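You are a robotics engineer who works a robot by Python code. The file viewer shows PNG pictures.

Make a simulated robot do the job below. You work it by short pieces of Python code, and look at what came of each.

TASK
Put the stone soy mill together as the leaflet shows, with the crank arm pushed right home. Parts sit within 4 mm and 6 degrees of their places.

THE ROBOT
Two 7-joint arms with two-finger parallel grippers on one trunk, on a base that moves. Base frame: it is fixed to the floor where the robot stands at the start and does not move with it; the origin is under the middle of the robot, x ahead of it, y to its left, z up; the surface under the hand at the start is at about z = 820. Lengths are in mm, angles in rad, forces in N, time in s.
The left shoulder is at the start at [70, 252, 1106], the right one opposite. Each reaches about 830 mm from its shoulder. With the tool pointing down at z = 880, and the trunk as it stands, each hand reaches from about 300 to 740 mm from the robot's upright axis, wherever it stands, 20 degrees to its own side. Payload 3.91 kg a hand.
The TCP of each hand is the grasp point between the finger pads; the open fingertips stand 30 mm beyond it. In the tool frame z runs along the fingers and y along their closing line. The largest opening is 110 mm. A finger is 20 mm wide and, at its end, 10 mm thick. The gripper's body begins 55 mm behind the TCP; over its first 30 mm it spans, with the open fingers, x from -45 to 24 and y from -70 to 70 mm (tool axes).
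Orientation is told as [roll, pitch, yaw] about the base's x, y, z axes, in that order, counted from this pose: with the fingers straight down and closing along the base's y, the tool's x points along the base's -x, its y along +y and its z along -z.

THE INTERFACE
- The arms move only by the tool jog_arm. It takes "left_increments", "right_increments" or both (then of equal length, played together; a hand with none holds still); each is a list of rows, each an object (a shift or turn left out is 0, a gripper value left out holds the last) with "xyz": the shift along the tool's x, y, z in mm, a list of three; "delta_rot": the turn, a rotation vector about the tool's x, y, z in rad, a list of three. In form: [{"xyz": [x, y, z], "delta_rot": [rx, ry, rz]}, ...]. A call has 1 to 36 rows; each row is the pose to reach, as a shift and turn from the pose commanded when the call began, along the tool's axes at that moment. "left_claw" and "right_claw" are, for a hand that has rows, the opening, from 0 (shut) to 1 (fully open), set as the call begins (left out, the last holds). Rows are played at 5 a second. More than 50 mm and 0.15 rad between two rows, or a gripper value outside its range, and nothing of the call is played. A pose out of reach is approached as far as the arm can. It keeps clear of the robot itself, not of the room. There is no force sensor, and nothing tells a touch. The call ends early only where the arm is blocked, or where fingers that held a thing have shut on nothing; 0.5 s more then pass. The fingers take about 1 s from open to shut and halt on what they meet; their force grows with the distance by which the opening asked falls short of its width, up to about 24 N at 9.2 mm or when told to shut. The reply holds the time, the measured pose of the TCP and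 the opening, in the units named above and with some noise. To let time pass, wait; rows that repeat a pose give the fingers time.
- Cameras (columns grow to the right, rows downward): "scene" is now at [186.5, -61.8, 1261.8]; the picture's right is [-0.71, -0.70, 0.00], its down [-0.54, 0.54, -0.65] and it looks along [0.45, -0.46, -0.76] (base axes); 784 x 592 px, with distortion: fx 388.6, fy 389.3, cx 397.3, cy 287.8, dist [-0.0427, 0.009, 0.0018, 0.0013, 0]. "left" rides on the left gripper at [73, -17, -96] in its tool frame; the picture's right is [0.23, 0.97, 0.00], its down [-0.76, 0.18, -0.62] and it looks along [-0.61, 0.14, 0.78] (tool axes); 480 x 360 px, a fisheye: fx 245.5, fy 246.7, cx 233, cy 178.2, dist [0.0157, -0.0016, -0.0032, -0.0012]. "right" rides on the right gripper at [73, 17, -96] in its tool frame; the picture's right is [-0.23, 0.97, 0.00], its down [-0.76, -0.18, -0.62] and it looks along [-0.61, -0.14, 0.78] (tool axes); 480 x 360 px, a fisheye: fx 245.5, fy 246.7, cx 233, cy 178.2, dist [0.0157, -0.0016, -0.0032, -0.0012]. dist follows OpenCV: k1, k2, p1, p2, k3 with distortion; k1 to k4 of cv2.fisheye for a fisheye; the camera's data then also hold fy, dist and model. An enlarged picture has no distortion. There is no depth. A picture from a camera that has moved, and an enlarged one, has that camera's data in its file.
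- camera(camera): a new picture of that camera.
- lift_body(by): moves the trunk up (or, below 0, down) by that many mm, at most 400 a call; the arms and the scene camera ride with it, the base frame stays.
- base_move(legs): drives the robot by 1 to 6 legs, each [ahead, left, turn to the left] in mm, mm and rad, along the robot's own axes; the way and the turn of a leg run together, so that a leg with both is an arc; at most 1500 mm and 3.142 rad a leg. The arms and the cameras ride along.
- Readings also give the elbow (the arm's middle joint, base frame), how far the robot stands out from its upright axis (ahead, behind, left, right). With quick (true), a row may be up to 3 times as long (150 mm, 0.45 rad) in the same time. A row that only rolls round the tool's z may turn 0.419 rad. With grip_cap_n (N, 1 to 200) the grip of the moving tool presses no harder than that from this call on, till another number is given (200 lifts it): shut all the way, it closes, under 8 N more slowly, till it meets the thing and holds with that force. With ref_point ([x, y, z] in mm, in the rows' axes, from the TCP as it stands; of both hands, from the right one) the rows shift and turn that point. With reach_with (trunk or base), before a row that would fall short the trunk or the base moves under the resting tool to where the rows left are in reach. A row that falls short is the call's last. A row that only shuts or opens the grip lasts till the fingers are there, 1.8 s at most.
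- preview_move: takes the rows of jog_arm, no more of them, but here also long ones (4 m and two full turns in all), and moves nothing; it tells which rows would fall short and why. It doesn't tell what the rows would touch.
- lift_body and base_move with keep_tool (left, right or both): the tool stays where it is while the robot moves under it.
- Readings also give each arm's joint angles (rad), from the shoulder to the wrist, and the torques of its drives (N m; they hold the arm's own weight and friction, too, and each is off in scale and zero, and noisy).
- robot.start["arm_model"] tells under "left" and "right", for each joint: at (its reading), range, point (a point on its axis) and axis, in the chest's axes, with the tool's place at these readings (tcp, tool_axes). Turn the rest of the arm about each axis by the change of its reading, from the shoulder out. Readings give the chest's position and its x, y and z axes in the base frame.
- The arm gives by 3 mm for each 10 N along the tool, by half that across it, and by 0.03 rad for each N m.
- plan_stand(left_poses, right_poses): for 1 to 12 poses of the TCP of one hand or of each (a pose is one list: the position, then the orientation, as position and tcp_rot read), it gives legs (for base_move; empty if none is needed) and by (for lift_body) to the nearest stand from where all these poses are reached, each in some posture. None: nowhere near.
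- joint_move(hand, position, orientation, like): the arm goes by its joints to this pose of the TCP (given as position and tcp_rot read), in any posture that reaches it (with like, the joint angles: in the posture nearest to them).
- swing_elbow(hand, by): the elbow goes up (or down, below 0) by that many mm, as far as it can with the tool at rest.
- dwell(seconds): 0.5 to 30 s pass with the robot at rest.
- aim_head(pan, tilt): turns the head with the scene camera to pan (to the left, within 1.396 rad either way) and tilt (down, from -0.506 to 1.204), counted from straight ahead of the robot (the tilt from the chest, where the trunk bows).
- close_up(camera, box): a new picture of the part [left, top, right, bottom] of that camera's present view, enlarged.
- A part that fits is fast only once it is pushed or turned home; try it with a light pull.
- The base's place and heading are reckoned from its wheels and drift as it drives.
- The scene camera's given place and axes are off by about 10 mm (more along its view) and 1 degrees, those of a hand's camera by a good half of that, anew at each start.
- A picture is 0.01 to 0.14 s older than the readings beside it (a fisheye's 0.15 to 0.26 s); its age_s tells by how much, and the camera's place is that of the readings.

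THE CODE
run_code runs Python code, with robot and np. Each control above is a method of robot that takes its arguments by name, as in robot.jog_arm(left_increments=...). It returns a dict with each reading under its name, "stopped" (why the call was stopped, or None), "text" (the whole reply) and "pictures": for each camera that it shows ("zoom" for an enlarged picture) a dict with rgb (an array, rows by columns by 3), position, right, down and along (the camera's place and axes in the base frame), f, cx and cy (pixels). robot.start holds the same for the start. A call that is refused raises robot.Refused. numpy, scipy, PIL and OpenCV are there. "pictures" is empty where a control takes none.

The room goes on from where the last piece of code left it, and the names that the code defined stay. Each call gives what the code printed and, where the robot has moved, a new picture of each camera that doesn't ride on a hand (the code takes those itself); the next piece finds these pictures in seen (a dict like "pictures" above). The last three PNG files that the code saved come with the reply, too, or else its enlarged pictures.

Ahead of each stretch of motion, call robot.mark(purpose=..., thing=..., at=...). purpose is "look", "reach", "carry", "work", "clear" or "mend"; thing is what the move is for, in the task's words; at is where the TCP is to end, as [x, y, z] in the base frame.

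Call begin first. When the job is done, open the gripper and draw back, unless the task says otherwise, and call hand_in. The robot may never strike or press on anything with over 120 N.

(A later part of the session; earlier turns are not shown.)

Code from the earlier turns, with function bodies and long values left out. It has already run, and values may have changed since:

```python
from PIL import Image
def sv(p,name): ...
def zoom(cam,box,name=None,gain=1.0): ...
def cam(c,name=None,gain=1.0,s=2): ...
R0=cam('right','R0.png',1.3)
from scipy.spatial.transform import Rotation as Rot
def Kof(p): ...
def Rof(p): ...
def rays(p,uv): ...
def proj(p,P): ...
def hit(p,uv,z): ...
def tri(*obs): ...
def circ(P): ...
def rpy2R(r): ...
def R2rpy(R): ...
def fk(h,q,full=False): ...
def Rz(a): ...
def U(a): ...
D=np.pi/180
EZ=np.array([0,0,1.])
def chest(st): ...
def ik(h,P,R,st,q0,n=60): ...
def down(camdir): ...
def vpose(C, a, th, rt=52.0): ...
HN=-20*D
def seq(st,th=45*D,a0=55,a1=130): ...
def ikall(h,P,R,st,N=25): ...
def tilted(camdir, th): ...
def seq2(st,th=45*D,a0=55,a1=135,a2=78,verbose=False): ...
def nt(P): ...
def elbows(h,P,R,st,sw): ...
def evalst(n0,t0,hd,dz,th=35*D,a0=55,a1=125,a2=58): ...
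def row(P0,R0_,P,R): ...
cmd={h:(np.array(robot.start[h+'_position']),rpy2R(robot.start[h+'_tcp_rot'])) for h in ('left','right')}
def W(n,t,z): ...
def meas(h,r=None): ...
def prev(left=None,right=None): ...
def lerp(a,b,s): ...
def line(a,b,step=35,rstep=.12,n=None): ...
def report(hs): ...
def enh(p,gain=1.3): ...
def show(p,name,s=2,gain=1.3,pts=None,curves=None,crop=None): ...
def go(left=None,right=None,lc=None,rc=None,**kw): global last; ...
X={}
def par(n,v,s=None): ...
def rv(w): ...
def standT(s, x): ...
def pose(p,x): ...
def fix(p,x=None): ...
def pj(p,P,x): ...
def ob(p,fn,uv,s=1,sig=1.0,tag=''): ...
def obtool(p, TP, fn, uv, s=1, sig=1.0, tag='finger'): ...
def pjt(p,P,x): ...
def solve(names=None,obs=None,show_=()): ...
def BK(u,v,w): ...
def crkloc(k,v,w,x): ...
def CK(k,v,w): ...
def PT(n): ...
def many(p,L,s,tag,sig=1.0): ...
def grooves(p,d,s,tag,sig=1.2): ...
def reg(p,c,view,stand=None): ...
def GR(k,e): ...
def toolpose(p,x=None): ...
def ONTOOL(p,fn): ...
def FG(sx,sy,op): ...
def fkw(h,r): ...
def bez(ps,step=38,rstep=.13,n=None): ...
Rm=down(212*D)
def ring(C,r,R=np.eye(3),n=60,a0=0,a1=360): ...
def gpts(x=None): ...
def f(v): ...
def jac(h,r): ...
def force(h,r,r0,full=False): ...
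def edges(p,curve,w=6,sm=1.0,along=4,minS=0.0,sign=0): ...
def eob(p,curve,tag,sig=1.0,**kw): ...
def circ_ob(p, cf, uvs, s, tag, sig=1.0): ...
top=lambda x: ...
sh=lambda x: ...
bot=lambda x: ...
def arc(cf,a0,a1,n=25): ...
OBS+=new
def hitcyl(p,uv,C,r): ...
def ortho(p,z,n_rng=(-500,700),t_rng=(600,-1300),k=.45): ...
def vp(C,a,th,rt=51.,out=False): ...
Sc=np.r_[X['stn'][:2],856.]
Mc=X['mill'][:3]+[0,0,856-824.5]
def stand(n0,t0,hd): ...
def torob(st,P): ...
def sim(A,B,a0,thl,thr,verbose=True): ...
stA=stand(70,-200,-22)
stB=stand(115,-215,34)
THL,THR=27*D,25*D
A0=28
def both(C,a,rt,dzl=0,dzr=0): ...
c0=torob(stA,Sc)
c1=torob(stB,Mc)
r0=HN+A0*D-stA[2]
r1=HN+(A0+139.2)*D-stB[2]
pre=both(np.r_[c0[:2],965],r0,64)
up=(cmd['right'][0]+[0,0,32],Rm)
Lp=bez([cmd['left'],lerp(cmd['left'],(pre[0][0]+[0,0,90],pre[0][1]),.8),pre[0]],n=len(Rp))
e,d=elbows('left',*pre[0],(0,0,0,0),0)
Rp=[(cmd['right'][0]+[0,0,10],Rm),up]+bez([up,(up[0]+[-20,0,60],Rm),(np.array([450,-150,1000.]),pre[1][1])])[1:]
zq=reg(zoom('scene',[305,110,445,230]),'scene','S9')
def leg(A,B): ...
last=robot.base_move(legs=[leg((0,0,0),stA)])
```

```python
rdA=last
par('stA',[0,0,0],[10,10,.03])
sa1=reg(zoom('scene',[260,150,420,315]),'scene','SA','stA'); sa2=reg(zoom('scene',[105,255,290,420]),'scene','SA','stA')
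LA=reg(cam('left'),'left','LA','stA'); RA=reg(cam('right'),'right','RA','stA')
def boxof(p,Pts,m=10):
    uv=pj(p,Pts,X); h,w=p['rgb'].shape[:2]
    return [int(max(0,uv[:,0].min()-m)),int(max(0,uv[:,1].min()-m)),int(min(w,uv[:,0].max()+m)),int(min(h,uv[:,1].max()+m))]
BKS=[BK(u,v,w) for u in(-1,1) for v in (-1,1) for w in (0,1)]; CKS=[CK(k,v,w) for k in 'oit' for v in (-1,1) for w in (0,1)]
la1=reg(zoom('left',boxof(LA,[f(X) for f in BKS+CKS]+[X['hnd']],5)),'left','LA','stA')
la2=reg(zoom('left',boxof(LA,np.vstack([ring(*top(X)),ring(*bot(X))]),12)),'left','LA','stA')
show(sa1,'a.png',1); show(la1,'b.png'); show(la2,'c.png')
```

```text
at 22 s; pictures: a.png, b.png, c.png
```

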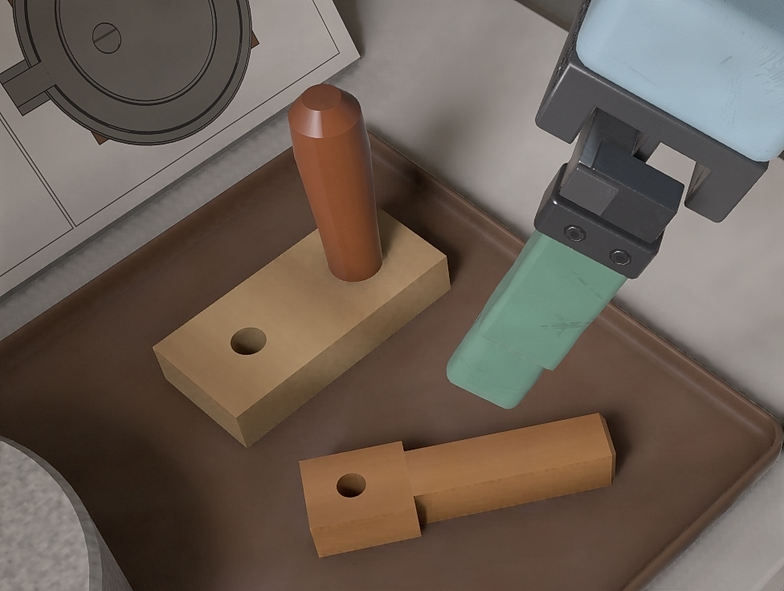

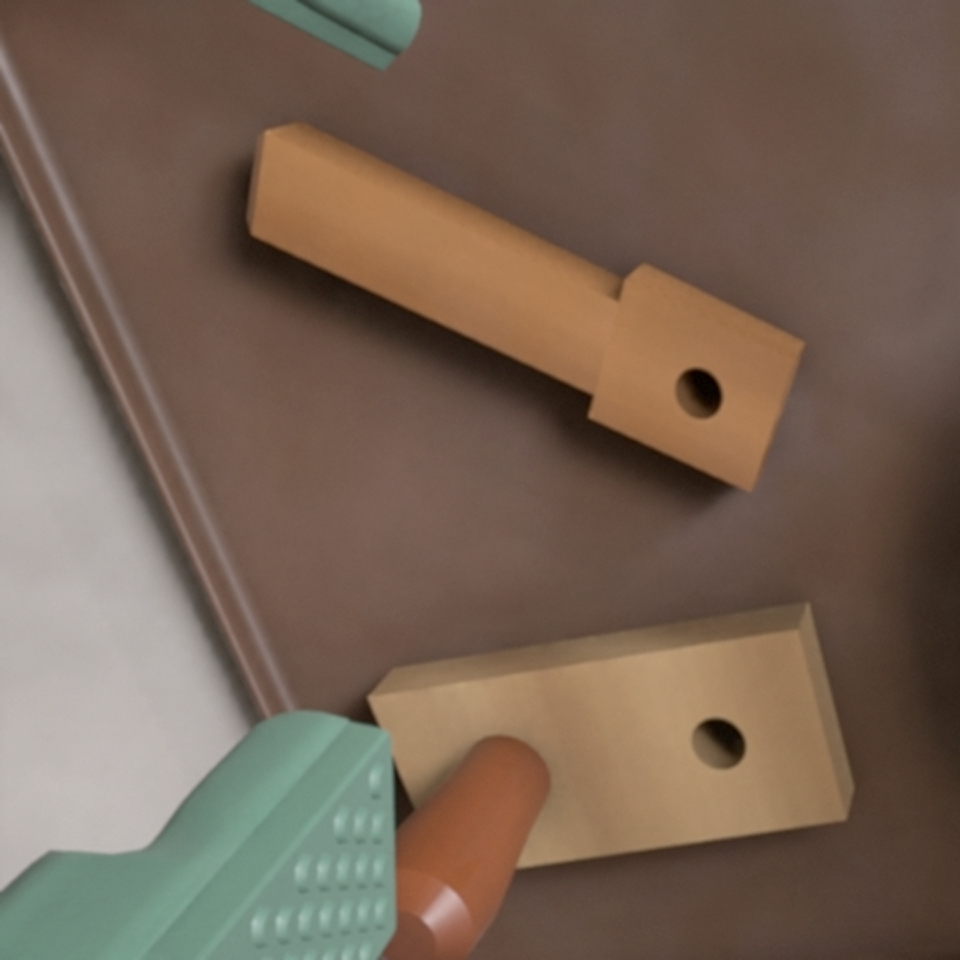

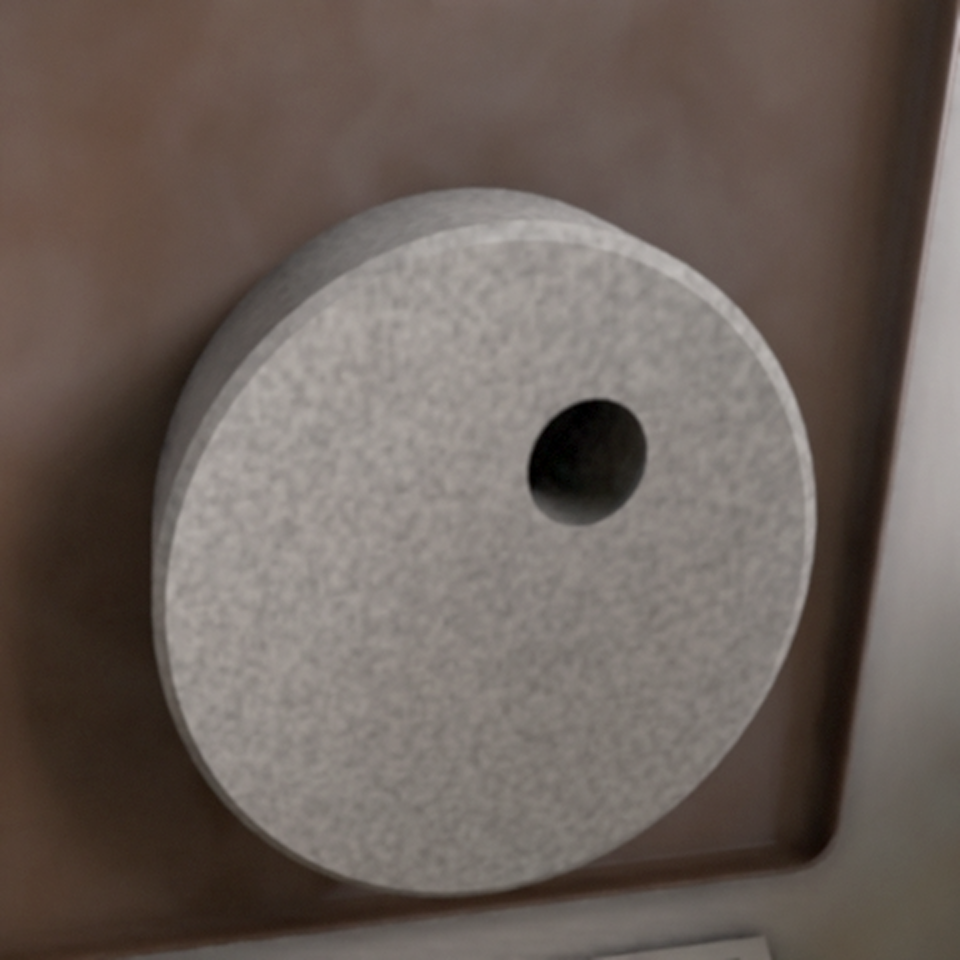

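```python
many(sa1,[(BK(1,1,1),(152,348)),(BK(1,-1,1),(237,417)),(BK(-1,-1,1),(447,256)),(BK(-1,1,1),(380,208)),(BK(1,-1,0),(248,447)),(BK(1,1,0),(165,378)),(BK(-1,-1,0),(451,287)),(PT('hnd'),(321.5,97)),
 (CK('o',1,1),(299,461)),(CK('i',1,1),(401,441)),(CK('o',-1,0),(319,557)),(CK('i',-1,0),(421,536)),(CK('h',0,1),(351,485.5)),(CK('t',1,1),(599,413)),(CK('t',-1,0),(611,485)),(PT('lf1'),(340,56)),(PT('lf3'),(21,116))],1,'sa1',1.3)
many(la1,[(BK(-1,-1,1),(368,697)),(BK(1,-1,1),(798,630)),(BK(1,1,1),(845,821)),(BK(1,-1,0),(809,602)),(BK(-1,-1,0),(395,668)),(CK('o',1,1),(751,492)),(CK('i',1,1),(588,416)),(CK('o',-1,0),(805,343)),(CK('i',-1,0),(644,263)),(CK('h',0,1),(698,393)),(CK('t',1,1),(252,235)),(CK('t',-1,1),(267,131)),(CK('t',-1,0),(301,122))],2,'la1',1.2)
many(la2,[(PT('feed'),(587,462))],2,'la2')
obtool(la1,None,FG(1,-1,109.9),(390,731),2,1.5)
solve(show_=('stA',))
pp={}
for nm,p,L in (('sa2',sa2,[(top,110,240,2),(top,-60,40,3),(bot,110,240,4)]),('la2',la2,[(top,-200,60,2),(bot,170,260,3)])):
    pp[nm]=[]
    for cf,a0,a1,w in L:
        o,pts=eob(p,arc(cf,a0,a1,14),'stone_'+nm,1.5,w=w+1); OBS.append(o); pp[nm].append(pts)
solve(show_=('stA','stn','feed','zt','mill','cam_scene','cam_right','cam_left','v_LA','v_SA','crk','crkd'))
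la3=reg(zoom('left',[270,110,370,210]),'left','LA','stA'); la4=reg(zoom('left',[85,85,185,185]),'left','LA','stA')
show(sa2,'a.png',1,curves=[pj(sa2,ring(*cf(X)),X) for cf in (top,bot)],pts=np.vstack(pp['sa2']))
fp=np.array([FG(sx,sy,109.9)(X) for sx in(-1,1) for sy in (-1,1)])
Image.fromarray(np.hstack([show(p,None,1.5,pts=pjt(p,fp,X)) for p in (la4,la3)])).save('b.png')
print('stool',nt(tri((fix(reg(cam('scene'),'scene','SA','stA')),(493,392)),(fix(R0),(129,2)))[0]))
```

```text
{'zr4': (12, 0.68), 'zr1': (32, 0.49), 'zp': (34, 0.61), 'zp1': (30, 0.79), 'zr8': (16, 0.26), 'zr7': (8, 0.46), 'lb': (8, 0.87), 'zr': (4, 0.55), 'zr6': (2, 0.26), 'zs': (4, 0.12), 'zb1': (32, 0.54), 'z3': (32, 0.67), 'zl1': (20, 0.4), 'za': (6, 0.33), 'zb_2': (26, 0.51), 'zc': (10, 0.38), 'finger': (18, 0.53), 'zd2': (16, 0.67), 'zd': (4, 0.69), 'ze': (10, 0.43), 'zef': (4, 1.1), 'zg': (22, 0.53), 'zg2': (10, 0.44), 'zh': (28, 0.45), 'zj': (10, 0.45), 'zj2': (10, 0.62), 'zk': (28, 0.47), 'stone_zs': (42, 0.3), 'stone_zs1': (41, 0.32), 'stone_zr2': (46, 0.19), 'stone_zr6': (25, 0.74), 'sa1': (34, 2.75), 'la1': (26, 0.45), 'la2': (2, 0.36)}
stA [ 4.3102  0.3721 -0.0226] +- [1.596 1.408 0.002]
{'zr4': (12, 0.68), 'zr1': (32, 0.48), 'zp': (34, 0.61), 'zp1': (30, 0.8), 'zr8': (16, 0.26), 'zr7': (8, 0.48), 'lb': (8, 0.88), 'zr': (4, 0.57), 'zr6': (2, 0.26), 'zs': (4, 0.18), 'zb1': (32, 0.54), 'z3': (32, 0.67), 'zl1': (20, 0.4), 'za': (6, 0.33), 'zb_2': (26, 0.51), 'zc': (10, 0.38), 'finger': (18, 0.52), 'zd2': (16, 0.67), 'zd': (4, 0.71), 'ze': (10, 0.45), 'zef': (4, 1.11), 'zg': (22, 0.53), 'zg2': (10, 0.44), 'zh': (28, 0.45), 'zj': (10, 0.45), 'zj2': (10, 0.63), 'zk': (28, 0.47), 'stone_zs': (42, 0.31), 'stone_zs1': (41, 0.33), 'stone_zr2': (46, 0.2), 'stone_zr6': (25, 0.74), 'sa1': (34, 2.75),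 'la1': (26, 0.45), 'la2': (2, 0.51), 'stone_sa2': (38, 0.24), 'stone_la2': (23, 0.58)}
cam_scene [-5.0828 -6.0644 -7.382   0.0032  0.0064 -0.0012] +- [0.986 0.927 1.447 0.001 0.001 0.002]
cam_left [ 5.7006  4.8046 -9.8433  0.0008 -0.0058  0.0012] +- [0.687 0.674 1.414 0.003 0.003 0.002]
cam_right [ 0.3411 -3.2213  6.0557  0.0104 -0.0054 -0.004 ] +- [0.293 0.432 0.614 0.002 0.002 0.002]
zt [824.48] +- [0.808]
crk [ 307.95 -588.81   36.51] +- [0.599 0.588 0.151]
crkd [17.03 21.04 14.98 10.03 19.5  95.28] +- [0.178 0.167 0.086 0.129 0.195 0.255]
mill [ 568.35 -179.37  905.2  -101.06] +- [0.694 0.583 0.964 0.136]
feed [ 388.7  -432.45  890.09] +- [0.567 0.539 0.787]
stn [ 406.7823 -464.1052   75.1256    3.0788] +- [0.54  0.499 0.171 0.159]
stA [ 4.2216  0.2487 -0.0213] +- [1.316 1.306 0.002]
v_SA [ 0.34 -0.34 -0.2   0.   -0.    0.  ] +- [0.694 0.665 0.648 0.001 0.001 0.001]
v_LA [ 0.39  0.21 -0.11  0.   -0.    0.  ] +- [0.702 0.695 0.741 0.001 0.001 0.001]
stool [ 281.021 -872.486 -110.56 ]
at 22 s; pictures: a.png, b.png
```

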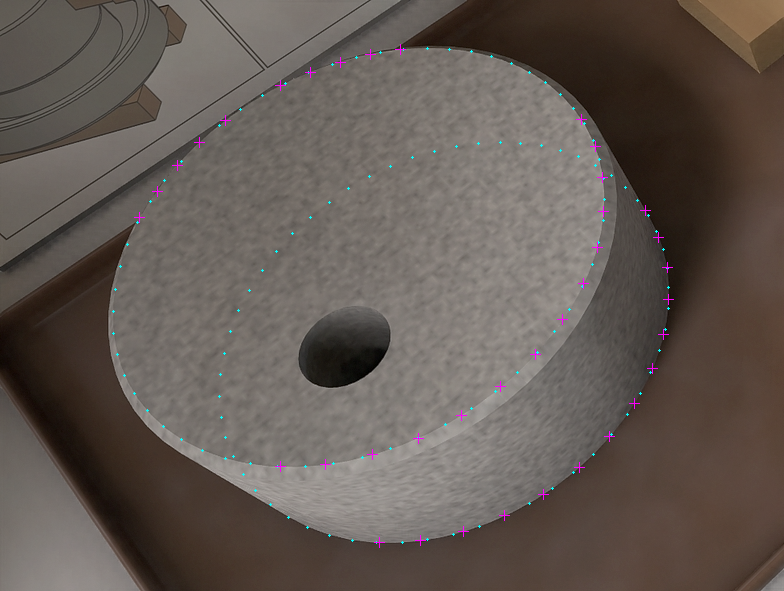

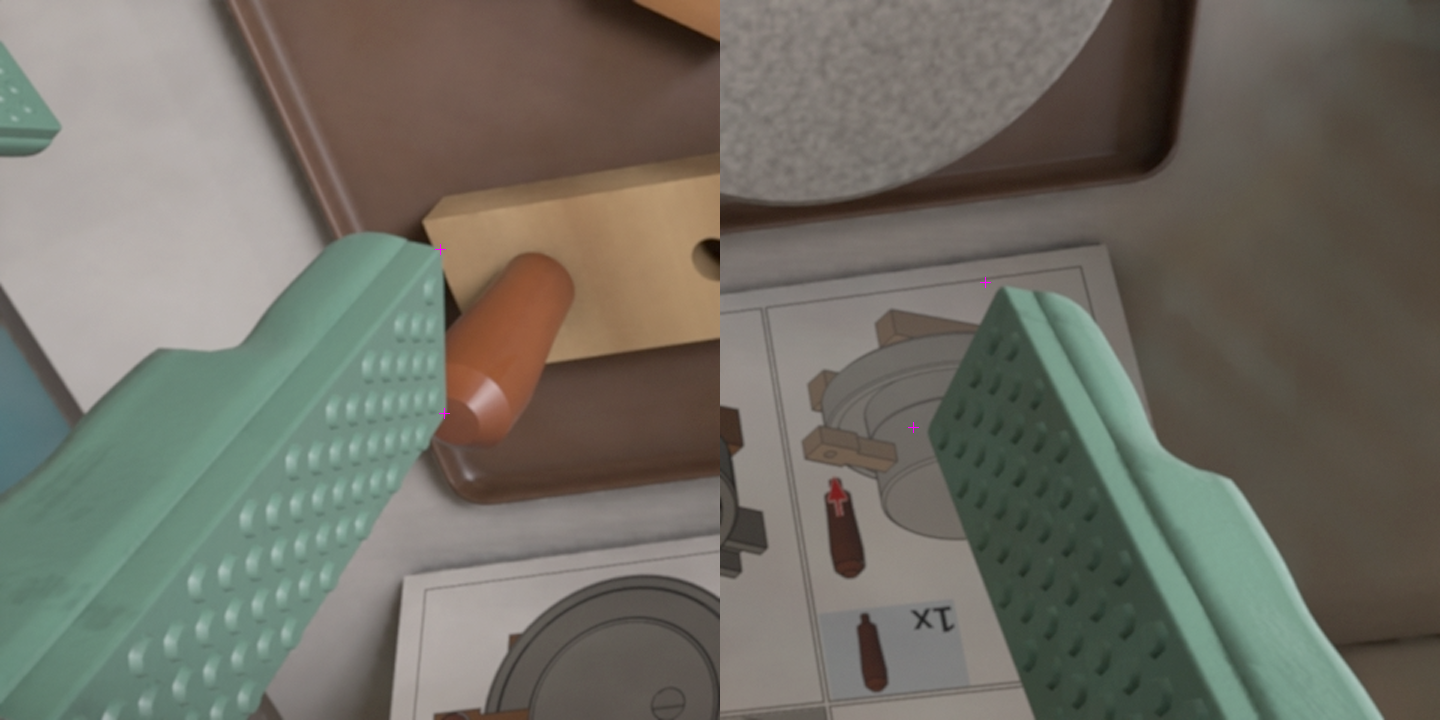

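```python
OBS[:]=[o for o in OBS if not(o[0]=='sa1' and np.abs(o[1](X)).max()>4)]
obtool(la3,None,FG(1,1,109.9),(284,286),1.5,1.5); obtool(la3,None,FG(-1,1,109.9),(208,433),1.5,1.5); obtool(la4,None,FG(-1,-1,109.9),(444,415),1.5,1.5)
many(sa2,[(PT('feed'),(344.5,346.5))],1,'sa2',1.3)
solve(show_=('stA','stn','cam_left','cam_right','fing'))
CUR='stA'
def meas(h,r=None):
    r=r or last; Rs,ts=standT(CUR,X); return Rs@np.array(r[h+'_position'])+ts,Rs@rpy2R(r[h+'_tcp_rot'])
def odo(P):
    Rs,ts=standT(CUR,X); return [round(float(v),1) for v in Rs.T@(np.array(P)-ts)]
def best(h,p,r):
    Rs,ts=standT(CUR,X); P,R=meas(h,r); L=[P,toolpose(p)[0],Rs@fkw(h,r)+ts]; print(h,L); return np.mean(L,0),R
cmd['left']=best('left',LA,rdA); cmd['right']=best('right',RA,rdA)
Sc=np.r_[X['stn'][:2],855.]; a0=HN+A0*D
pg=both(Sc,a0,63); hi=both(Sc+[0,0,120],a0,75)
Lp=bez([cmd['left'],(hi[0][0]+[0,0,40],hi[0][1]),(pg[0][0]+[0,0,60],pg[0][1]),pg[0]],n=16)
Rp=bez([cmd['right'],lerp(cmd['right'],hi[1],.8),(pg[1][0]+[0,0,60],pg[1][1]),pg[1]],n=16)
# clearance of the left hand to the leaflet's plane
lp0=X['lf1']; lnrm=np.cross(X['lf2']-X['lf1'],X['lf4']-X['lf1']); lnrm/=np.linalg.norm(lnrm); lnrm*=np.sign(lnrm[2]); print(lnrm)
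HP=np.array([[x,y,z] for x in(-25,25) for y in (-82,82) for z in (-45,-100)]+[[x,y,30] for x in(-10,10) for y in(-66,66)]+[[-46,y,-55] for y in (-25,25)])
print([round(float((((P+HP@R.T)-lp0)@lnrm).min())) for P,R in Lp])
def fclear(P,R): 
    F=P+np.array([[x,y,30] for x in(-10,10) for y in(-55,55)])@R.T; return round(float(np.linalg.norm(F[:,:2]-Sc[:2],axis=1).min()-75)),round(float(F[:,2].min()))
print([fclear(*p) for p in Lp]); print([fclear(*p) for p in Rp]); print(prev(left=Lp,right=Rp))
```

```text
{'zr4': (12, 0.67), 'zr1': (32, 0.48), 'zp': (34, 0.61), 'zp1': (30, 0.81), 'zr8': (16, 0.27), 'zr7': (8, 0.49), 'lb': (8, 0.86), 'zr': (4, 0.57), 'zr6': (2, 0.22), 'zs': (4, 0.14), 'zb1': (32, 0.54), 'z3': (32, 0.67), 'zl1': (20, 0.4), 'za': (6, 0.32), 'zb_2': (26, 0.51), 'zc': (10, 0.36), 'finger': (24, 0.52), 'zd2': (16, 0.67), 'zd': (4, 0.67), 'ze': (10, 0.48), 'zef': (4, 1.0), 'zg': (22, 0.53), 'zg2': (10, 0.44), 'zh': (28, 0.45), 'zj': (10, 0.45), 'zj2': (10, 0.62), 'zk': (28, 0.47), 'stone_zs': (42, 0.31), 'stone_zs1': (41, 0.33), 'stone_zr2': (46, 0.19), 'stone_zr6': (25, 0.74), 'sa1': (32, 0.84), 'la1': (26, 0.48), 'la2': (2, 0.38), 'stone_sa2': (38, 0.24), 'stone_la2': (23, 0.57), 'sa2': (2, 0.05)}
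cam_left [ 4.896   4.2269 -7.9957  0.0011 -0.0069  0.0006] +- [0.509 0.569 1.012 0.003 0.003 0.002]
cam_right [ 0.3154 -3.2863  6.1271  0.0101 -0.0057 -0.0036] +- [0.289 0.425 0.608 0.002 0.002 0.002]
fing [ 9.8   0.52 30.01  1.01] +- [0.102 0.175 0.494 0.007]
stn [ 406.935  -464.2331   75.0808    3.1167] +- [0.533 0.494 0.169 0.158]
stA [ 4.9519  1.4179 -0.022 ] +- [1.138 1.181 0.001]
left [array([ 337.538, -517.608, 1139.3  ]), array([ 337.118, -517.836, 1139.697]), array([ 336.793, -517.577, 1138.925])]
right [array([ 230.002, -622.873, 1001.   ]), array([ 232.263, -622.369, 1002.321]), array([ 230.871, -622.689, 1000.354])]
[-0.81   0.288  0.511]
[249, 226, 193, 160, 133, 110, 91, 74, 61, 50, 42, 36, 32, 29, 27, 26]
[(-72, 1086), (-50, 1062), (-34, 1038), (-21, 1014), (-10, 990), (-5, 968), (1, 946), (5, 926), (7, 908), (8, 892), (9, 878), (9, 866), (9, 858), (9, 851), (9, 847), (9, 846)]
[(94, 968), (73, 965), (55, 960), (40, 953), (29, 944), (21, 934), (15, 922), (12, 910), (11, 898), (10, 886), (9, 875), (9, 866), (9, 858), (9, 852), (9, 848), (9, 847)]
every row is in reach
at 22 s; pictures: scene
```

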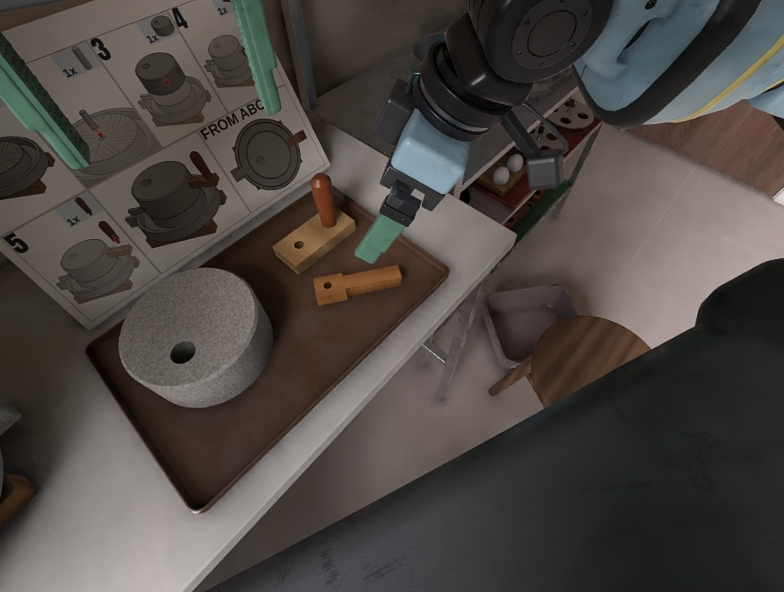

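```python
mid=both(Sc+[0,0,60],a0,72)
Lp=bez([cmd['left'],(hi[0][0]+[0,0,40],hi[0][1]),mid[0],pg[0]],n=19); Rp=bez([cmd['right'],lerp(cmd['right'],hi[1],.8),mid[1],pg[1]],n=19)
robot.mark(purpose='reach',thing='upper stone',at=odo(both(Sc,a0,51)[1][0]))
go(left=Lp,right=Rp); rdB=last
SB=reg(cam('scene'),'scene','SB','stA'); LB=reg(cam('left'),'left','LB','stA'); RB=reg(cam('right'),'right','RB','stA')
lb1=reg(zoom('left',[70,0,390,280]),'left','LB','stA'); rb1=reg(zoom('right',[80,20,400,300]),'right','RB','stA')
cvs=[ring(*cf(X)) for cf in (top,bot)]
show(lb1,'a.png',curves=[pj(lb1,c_,X) for c_ in cvs]); show(rb1,'b.png',curves=[pj(rb1,c_,X) for c_ in cvs])
```

```text
Traceback (most recent call last):
  File "code47", line 5, in <module>
    go(left=Lp,right=Rp); rdB=last
    ~~^^^^^^^^^^^^^^^^^^
  File "code19", line 21, in go
    last=robot.jog_arm(**a)
Refused: row 1 steps farther than a row can; nothing moved
at 22 s; pictures: scene
```

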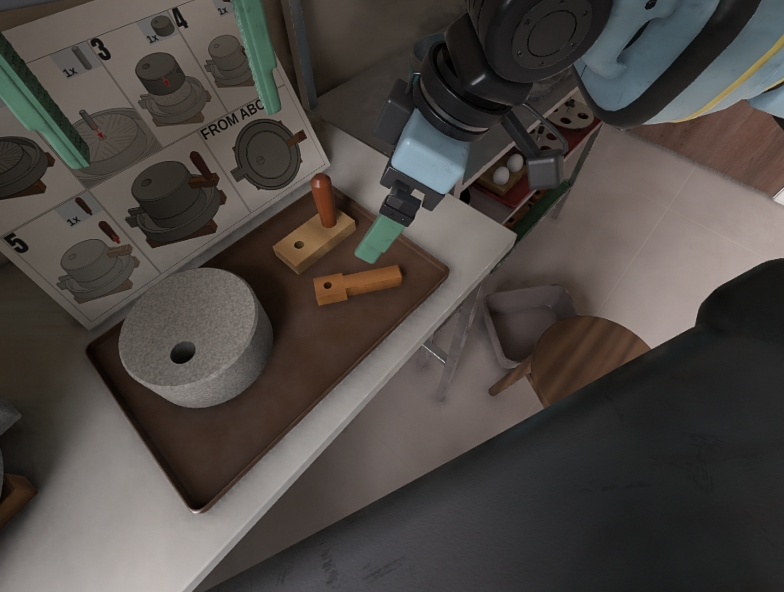

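```python
def bez(ps,step=38,rstep=.13,n=None):
    def f(s):
        q=list(ps)
        while len(q)>1: q=[lerp(q[i],q[i+1],s) for i in range(len(q)-1)]
        return q[0]
    g=np.linspace(0,1,61); L=[f(s) for s in g]
    d=np.r_[0,np.cumsum([1e-6+max(np.linalg.norm(L[i+1][0]-L[i][0])/step,Rot.from_matrix(L[i][1].T@L[i+1][1]).magnitude()/rstep) for i in range(60)])]
    k=n or max(3,int(np.ceil(d[-1]*1.4))+1)
    u=np.linspace(0,1,201); v=np.minimum(1,np.minimum((u+.02)/.2,((1-u)/.35)**1.3)); c=np.cumsum(v); c=(c-c[0])/(c[-1]-c[0])
    return [f(np.interp(np.interp((i+1)/k,u,c)*d[-1],d,g)) for i in range(k)]
Lp=bez([cmd['left'],(hi[0][0]+[0,0,40],hi[0][1]),mid[0],pg[0]]); Rp=bez([cmd['right'],lerp(cmd['right'],hi[1],.8),mid[1],pg[1]],n=len(Lp))
print(len(Lp),[fclear(*p) for p in Lp],prev(left=Lp,right=Rp))
go(left=Lp,right=Rp); rdB=last
SB=reg(cam('scene'),'scene','SB','stA'); LB=reg(cam('left'),'left','LB','stA'); RB=reg(cam('right'),'right','RB','stA')
lb1=reg(zoom('left',[70,0,390,280]),'left','LB','stA'); rb1=reg(zoom('right',[80,20,400,300]),'right','RB','stA')
cvs=[ring(*cf(X)) for cf in (top,bot)]
show(lb1,'a.png',curves=[pj(lb1,c_,X) for c_ in cvs]); show(rb1,'b.png',curves=[pj(rb1,c_,X) for c_ in cvs])
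```

```text
15 [(-49, 1105), (-60, 1096), (-71, 1082), (-54, 1066), (-40, 1048), (-28, 1028), (-15, 1005), (-6, 977), (3, 947), (9, 915), (11, 887), (11, 867), (9, 854), (9, 847), (9, 846)] every row is in reach
t 25.3 stopped None chest [35.3, -248.7, 1118.1]
left [ 490.019 -451.839  877.1  ] dP [-1.613  0.49  -0.09 ] dR [ 0.002  0.001 -0.005] open 109.9
   q [1.948, 0.618, -1.553, 1.442, -1.199, 1.454, -1.497] tau [13.52, 0.3, 7.17, 1.03, 0.46, -0.21, 0.08] elbow nt [ 547.   69. 1069.]
right [ 322.675 -474.771  878.5  ] dP [-0.343  1.255  0.537] dR [ 0.003  0.002 -0.001] open 109.5
   q [1.878, 0.384, -1.562, 2.105, 1.045, -1.323, 0.888] tau [13.65, -0.47, 7.2, 1.73, -0.53, 0.36, 0.12] elbow nt [ 307. -662. 1043.]
at 25 s; pictures: scene, a.png, b.png
```

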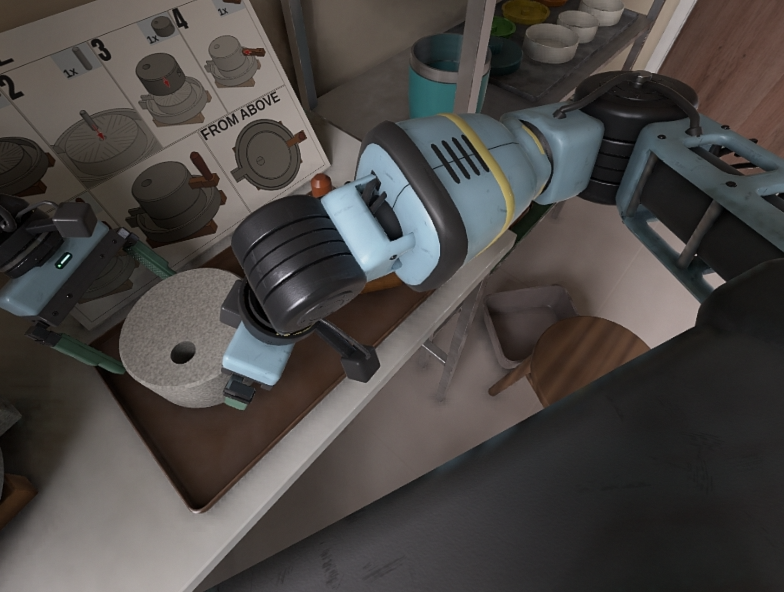

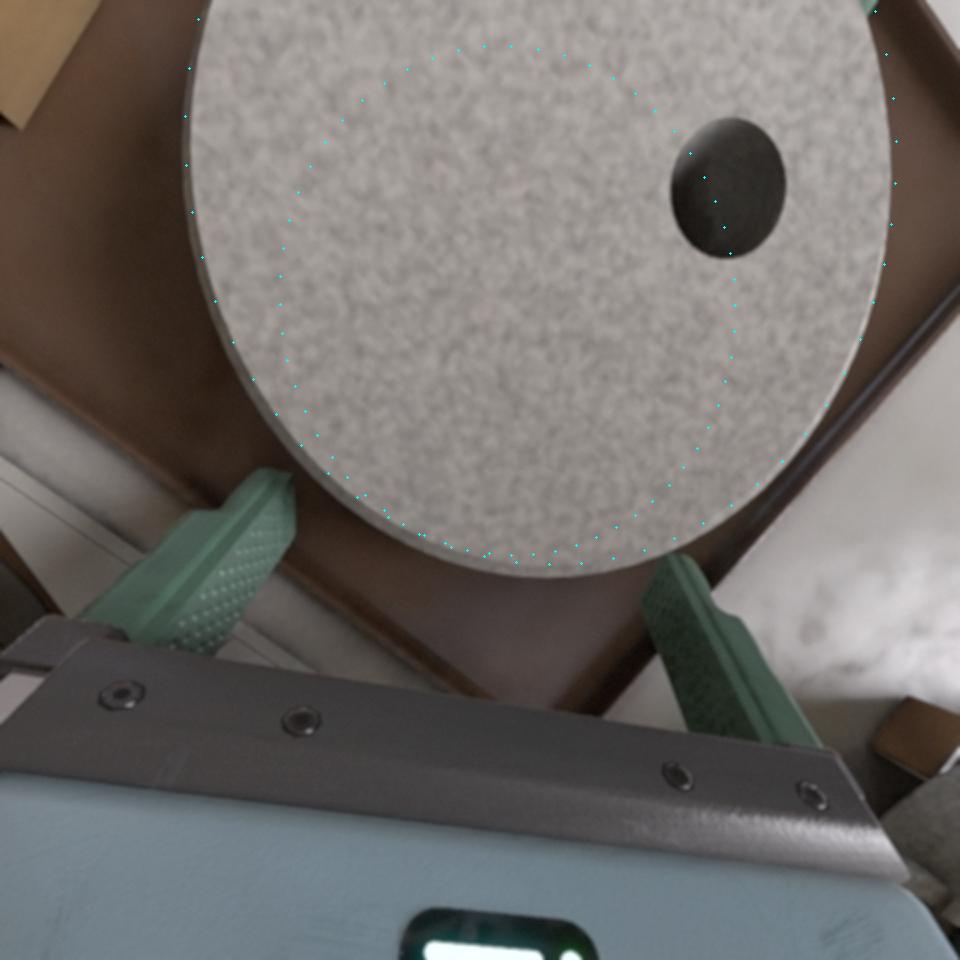

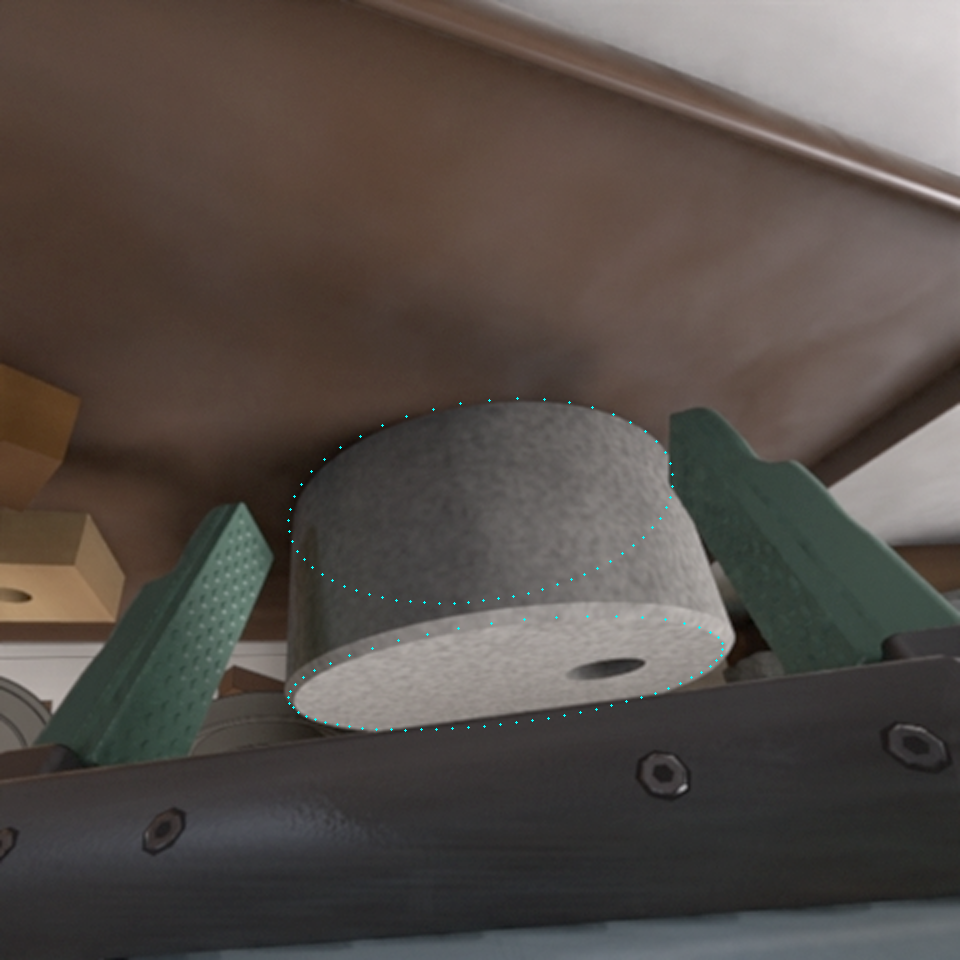

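```python
many(lb1,[(PT('feed'),(728,190))],2,'lb1',2); many(rb1,[(PT('feed'),(606,669)),(BK(1,-1,1),(114,623)),(BK(1,-1,0),(90,513))],2,'rb1',1.5)
for it,w in enumerate((5,2.5)):
    new=[]
    for nm,p,L in (('lb1',lb1,[(top,-100,20)]),('rb1',rb1,[(top,140,250),(bot,135,240)])):
        for cf,a_,b_ in L:
            o,pts=eob(p,arc(cf,a_,b_,14),'stone_'+nm,1.0,w=w if (nm,cf)!=('lb1',top) else 3); new.append(o)
    o,pts=eob(lb1,arc(sh,30,110,14),'stone_lb1',1.0,w=w+3); new.append(o)
    solve(['v_LB','v_RB'],new+[o for o in OBS if o[0] in('lb1','rb1')],show_=('v_LB','v_RB'))
OBS+=new
solve(show_=('stA','stn','stb','feed','cam_left','cam_right','v_LB','v_RB'))
for h,p in (('left',LB),('right',RB)):
    P,R=toolpose(p); print(h,P,P-cmd[h][0],Rot.from_matrix(R@cmd[h][1].T).as_rotvec())
```

```text
{'stone_lb1': (25, 0.35), 'stone_rb1': (22, 0.78), 'lb1': (2, 0.79), 'rb1': (6, 9.39)}
v_LB [ 0.08 -0.17 -1.2   0.    0.    0.  ] +- [0.195 0.176 0.283 0.001 0.001 0.001]
v_RB [-1.38 -0.8  -0.34  0.   -0.    0.  ] +- [0.302 0.216 0.465 0.001 0.001 0.001]
{'stone_lb1': (27, 0.34), 'stone_rb1': (27, 0.35), 'lb1': (2, 0.75), 'rb1': (6, 9.35)}
v_LB [ 0.05 -0.2  -1.29  0.   -0.   -0.  ] +- [0.191 0.175 0.224 0.001 0.001 0.001]
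v_RB [-1.39 -0.89 -0.4   0.   -0.    0.  ] +- [0.301 0.185 0.413 0.001 0.001 0.001]
{'zr4': (12, 0.64), 'zr1': (32, 0.48), 'zp': (34, 0.62), 'zp1': (30, 0.81), 'zr8': (16, 0.26), 'zr7': (8, 0.5), 'lb': (8, 0.86), 'zr': (4, 0.61), 'zr6': (2, 0.13), 'zs': (4, 0.12), 'zb1': (32, 0.54), 'z3': (32, 0.67), 'zl1': (20, 0.4), 'za': (6, 0.33), 'zb_2': (26, 0.5), 'zc': (10, 0.37), 'finger': (24, 0.58), 'zd2': (16, 0.67), 'zd': (4, 0.71), 'ze': (10, 0.47), 'zef': (4, 1.0), 'zg': (22, 0.53), 'zg2': (10, 0.45), 'zh': (28, 0.45), 'zj': (10, 0.45), 'zj2': (10, 0.61), 'zk': (28, 0.46), 'stone_zs': (42, 0.3), 'stone_zs1': (41, 0.32), 'stone_zr2': (46, 0.21), 'stone_zr6': (25, 0.74), 'sa1': (32, 0.86), 'la1': (26, 0.48), 'la2': (2, 0.45), 'stone_sa2': (38, 0.25), 'stone_la2': (23, 0.59), 'sa2': (2, 0.01), 'lb1': (2, 0.71), 'rb1': (6, 9.25), 'stone_lb1': (27, 0.35), 'stone_rb1': (27, 0.34)}
cam_left [ 4.7367  4.4221 -8.8853  0.0012 -0.0058  0.001 ] +- [0.426 0.49  0.851 0.003 0.002 0.001]
cam_right [ 0.4095 -3.291   5.8843  0.0097 -0.0066 -0.0038] +- [0.28  0.406 0.576 0.002 0.002 0.001]
feed [ 388.84 -432.74  890.  ] +- [0.524 0.5   0.646]
stn [ 406.8746 -464.3498   75.0878    3.0795] +- [0.507 0.479 0.153 0.147]
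stb [0.8037] +- [0.389]
stA [ 4.6823  0.8705 -0.0224] +- [0.936 0.893 0.001]
v_LB [ 0.44  0.2  -0.53  0.    0.    0.  ] +- [0.555 0.571 0.594 0.001 0.001 0.001]
v_RB [-0.79 -0.74 -0.15  0.   -0.    0.  ] +- [0.524 0.46  0.584 0.001 0.001 0.001]
left [ 490.077 -452.969  876.451] [-1.555 -0.639 -0.739] [ 0.004 -0.002 -0.003]
right [ 321.967 -476.703  879.233] [-1.051 -0.676  1.27 ] [ 0.     0.001 -0.   ]
at 25 s; pictures: none, as the robot has not moved
```

```python
OBS[:]=[o for o in OBS if not(o[0]=='rb1' and np.abs(o[1](X)).max()>4)]
cmd['left']=(toolpose(LB)[0],cmd['left'][1]); cmd['right']=(toolpose(RB)[0],cmd['right'][1])
def go2(S_,**kw): return go(left=[s[0] for s in S_],right=[s[1] for s in S_],**kw)
go2([both(Sc,a0,rt) for rt in (58,53,50,47,45.3,45)]); rdC=last
def tipforce(h,r,r0):
    P,T,pts,ax=fk(h,r[h+'_joint angles'],True); cR=np.array(r['chest axes']).T; P=P+T@[10 if h=='left' else -10,0,30]
    J=cR@np.cross(ax,P-pts).T/1000; d=np.array(r[h+'_joint torques'])-np.array(r0[h+'_joint torques']); w=1/np.array([.5,.5,.3,.3,.12,.12,.1])
    return -np.linalg.lstsq(J.T*w[:,None],d*w,rcond=None)[0]
for h in ('left','right'): F=tipforce(h,rdC,rdB); print(h,F,F@U(a0))
```

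```text
t 26.6 stopped None chest [34.0, -248.1, 1117.5]
left [ 479.217 -454.262  878.3  ] dP [5.409 0.573 1.11 ] dR [ 0.004 -0.01  -0.009] open 109.9
   q [1.951, 0.616, -1.555, 1.48, -1.211, 1.443, -1.461] tau [12.85, -2.91, 7.77, 4.22, 1.75, -1.33, 0.25] elbow nt [ 549.   68. 1074.]
right [ 335.54  -473.952  875.9  ] dP [-5.302 -0.43  -2.063] dR [-0.     0.014 -0.002] open 110.3
   q [1.88, 0.344, -1.557, 2.042, 1.065, -1.323, 0.86] tau [15.99, -3.19, 9.7, -1.78, -2.46, 1.99, 0.05] elbow nt [ 315. -652. 1043.]
left [7.581 5.068 0.904] 8.212578113025298
right [-15.011  -2.019   2.253] -15.145466574757396
at 27 s; pictures: scene
```

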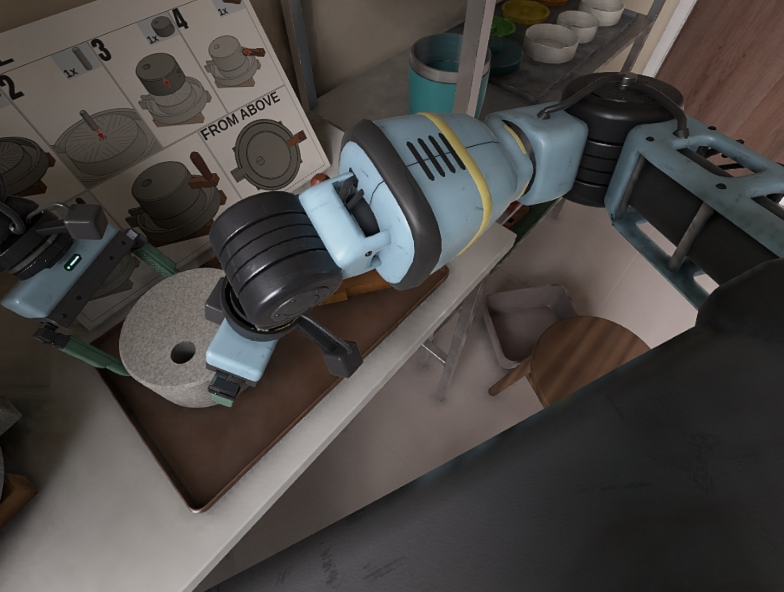

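```python
go2([both(Sc,a0,rt) for rt in (42,39,36.5,36)]); rdD=last
for h in ('left','right'): F=tipforce(h,rdD,rdB); print(h,F,F@U(a0))
lb2=reg(zoom('left',[70,0,390,280]),'left','LD','stA'); rb2=reg(zoom('right',[80,20,400,300]),'right','RD','stA')
Image.fromarray(np.hstack([show(p,None,1.5) for p in (lb2,rb2)])).save('a.png')
```

```text
t 27.6 stopped None chest [33.4, -248.3, 1117.9]
left [ 477.713 -454.428  879.   ] dP [12.818  1.659  1.81 ] dR [ 0.005 -0.037 -0.007] open 109.9
   q [1.957, 0.616, -1.559, 1.496, -1.234, 1.44, -1.442] tau [10.44, -9.5, 8.18, 12.36, 4.59, -2.15, 0.45] elbow nt [ 549.   69. 1073.]
right [ 336.276 -472.368  876.2  ] dP [-13.479  -0.099  -1.763] dR [-0.004  0.039 -0.002] open 110.4
   q [1.885, 0.328, -1.555, 2.021, 1.091, -1.339, 0.852] tau [18.15, -7.87, 13.33, -5.36, -5.4, 5.52, -0.01] elbow nt [ 318. -649. 1046.]
left [25.128  8.864  2.016] 26.117496597494007
right [-39.096  -9.023   6.519] -39.97091574942159
at 28 s; pictures: scene, a.png
```

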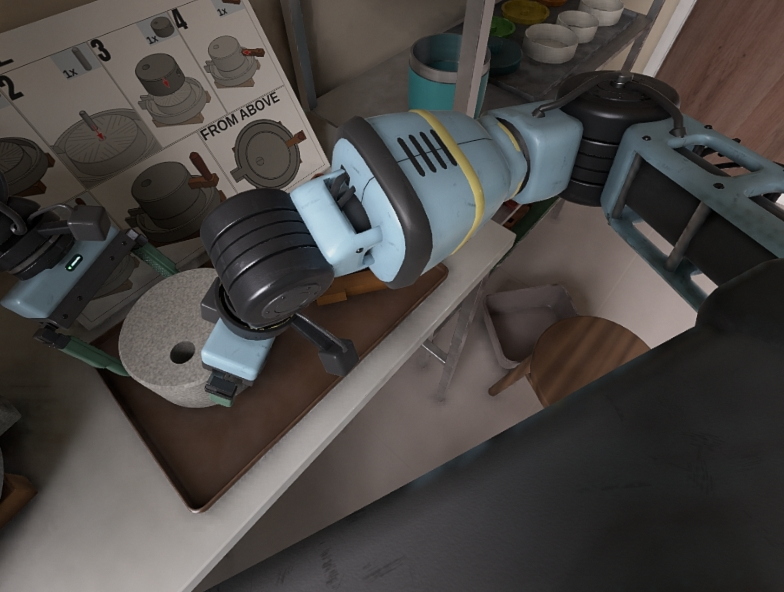

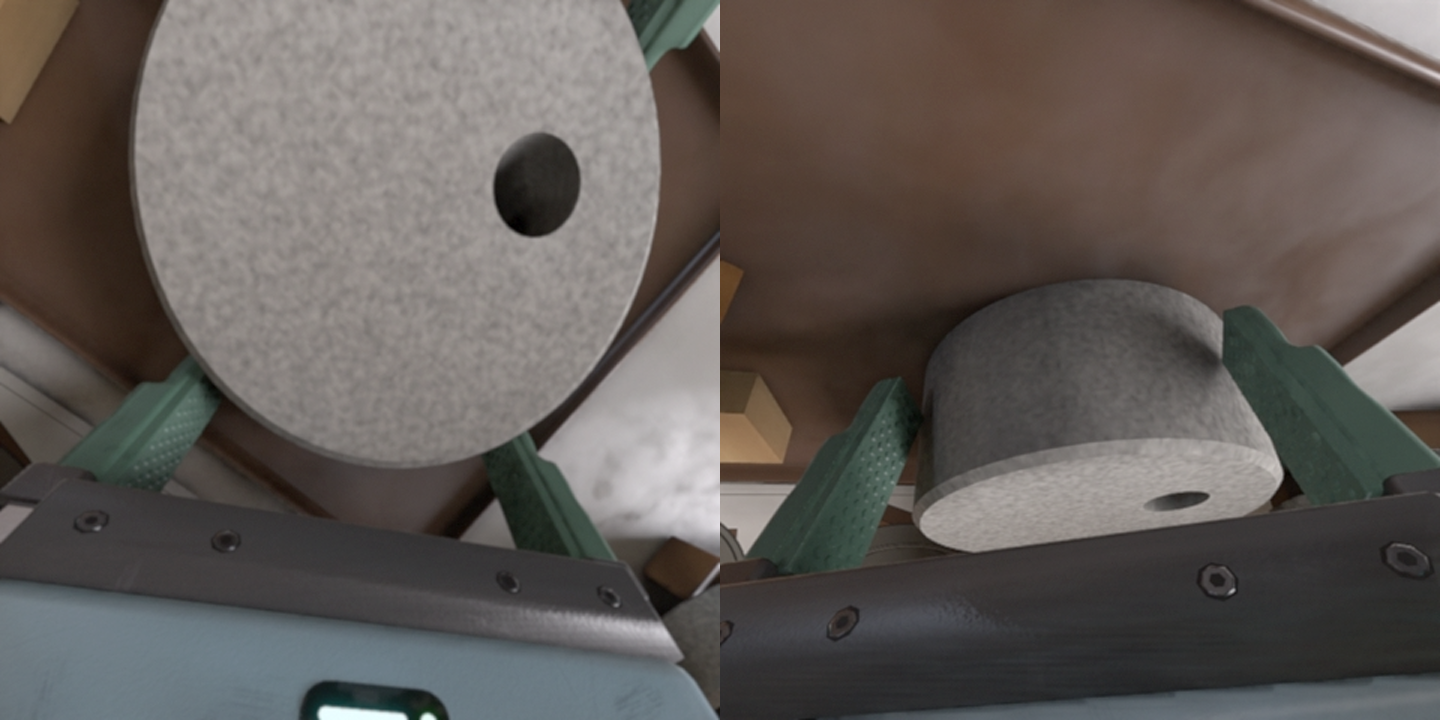

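```python
robot.mark(purpose='carry',thing='upper stone',at=odo(both(X['mill'][:3]+[0,0,31],a0+139.2*D,51)[1][0]))
go2([both(Sc+[0,0,dz],a0,36) for dz in (2,6,11,15,16,16.1)]); rdE=last
for h in ('left','right'): F=tipforce(h,rdE,rdB); print(h,F,F@U(a0))
lb3=reg(zoom('left',[70,0,390,280]),'left','LE','stA'); rb3=reg(zoom('right',[80,20,400,300]),'right','RE','stA')
Image.fromarray(np.hstack([show(p,None,1.5) for p in (lb3,rb3)])).save('a.png')
se=reg(zoom('scene',[90,245,290,420]),'scene','SE','stA'); show(se,'b.png',1,curves=[pj(se,c_,X) for c_ in cvs])
```

```text
t 29.0 stopped None chest [36.6, -249.6, 1118.8]
left [ 480.532 -453.591  888.2  ] dP [15.637  2.496 -5.09 ] dR [ 0.011 -0.045 -0.002] open 110.0
   q [1.976, 0.621, -1.552, 1.508, -1.232, 1.457, -1.419] tau [13.66, -10.21, 11.75, 12.67, 5.57, -2.08, 0.26] elbow nt [ 550.   69. 1079.]
right [ 340.326 -474.659  882.1  ] dP [ -9.429  -2.39  -11.963] dR [-0.006  0.06   0.003] open 110.4
   q [1.899, 0.318, -1.541, 2.004, 1.129, -1.358, 0.833] tau [26.15, -7.09, 21.14, -2.49, -5.63, 5.51, 0.16] elbow nt [ 321. -644. 1050.]
left [25.83   8.057 -7.17 ] 26.700405432844565
right [-28.461  -5.724 -19.158] -28.980290937959815
at 29 s; pictures: scene, a.png, b.png
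```

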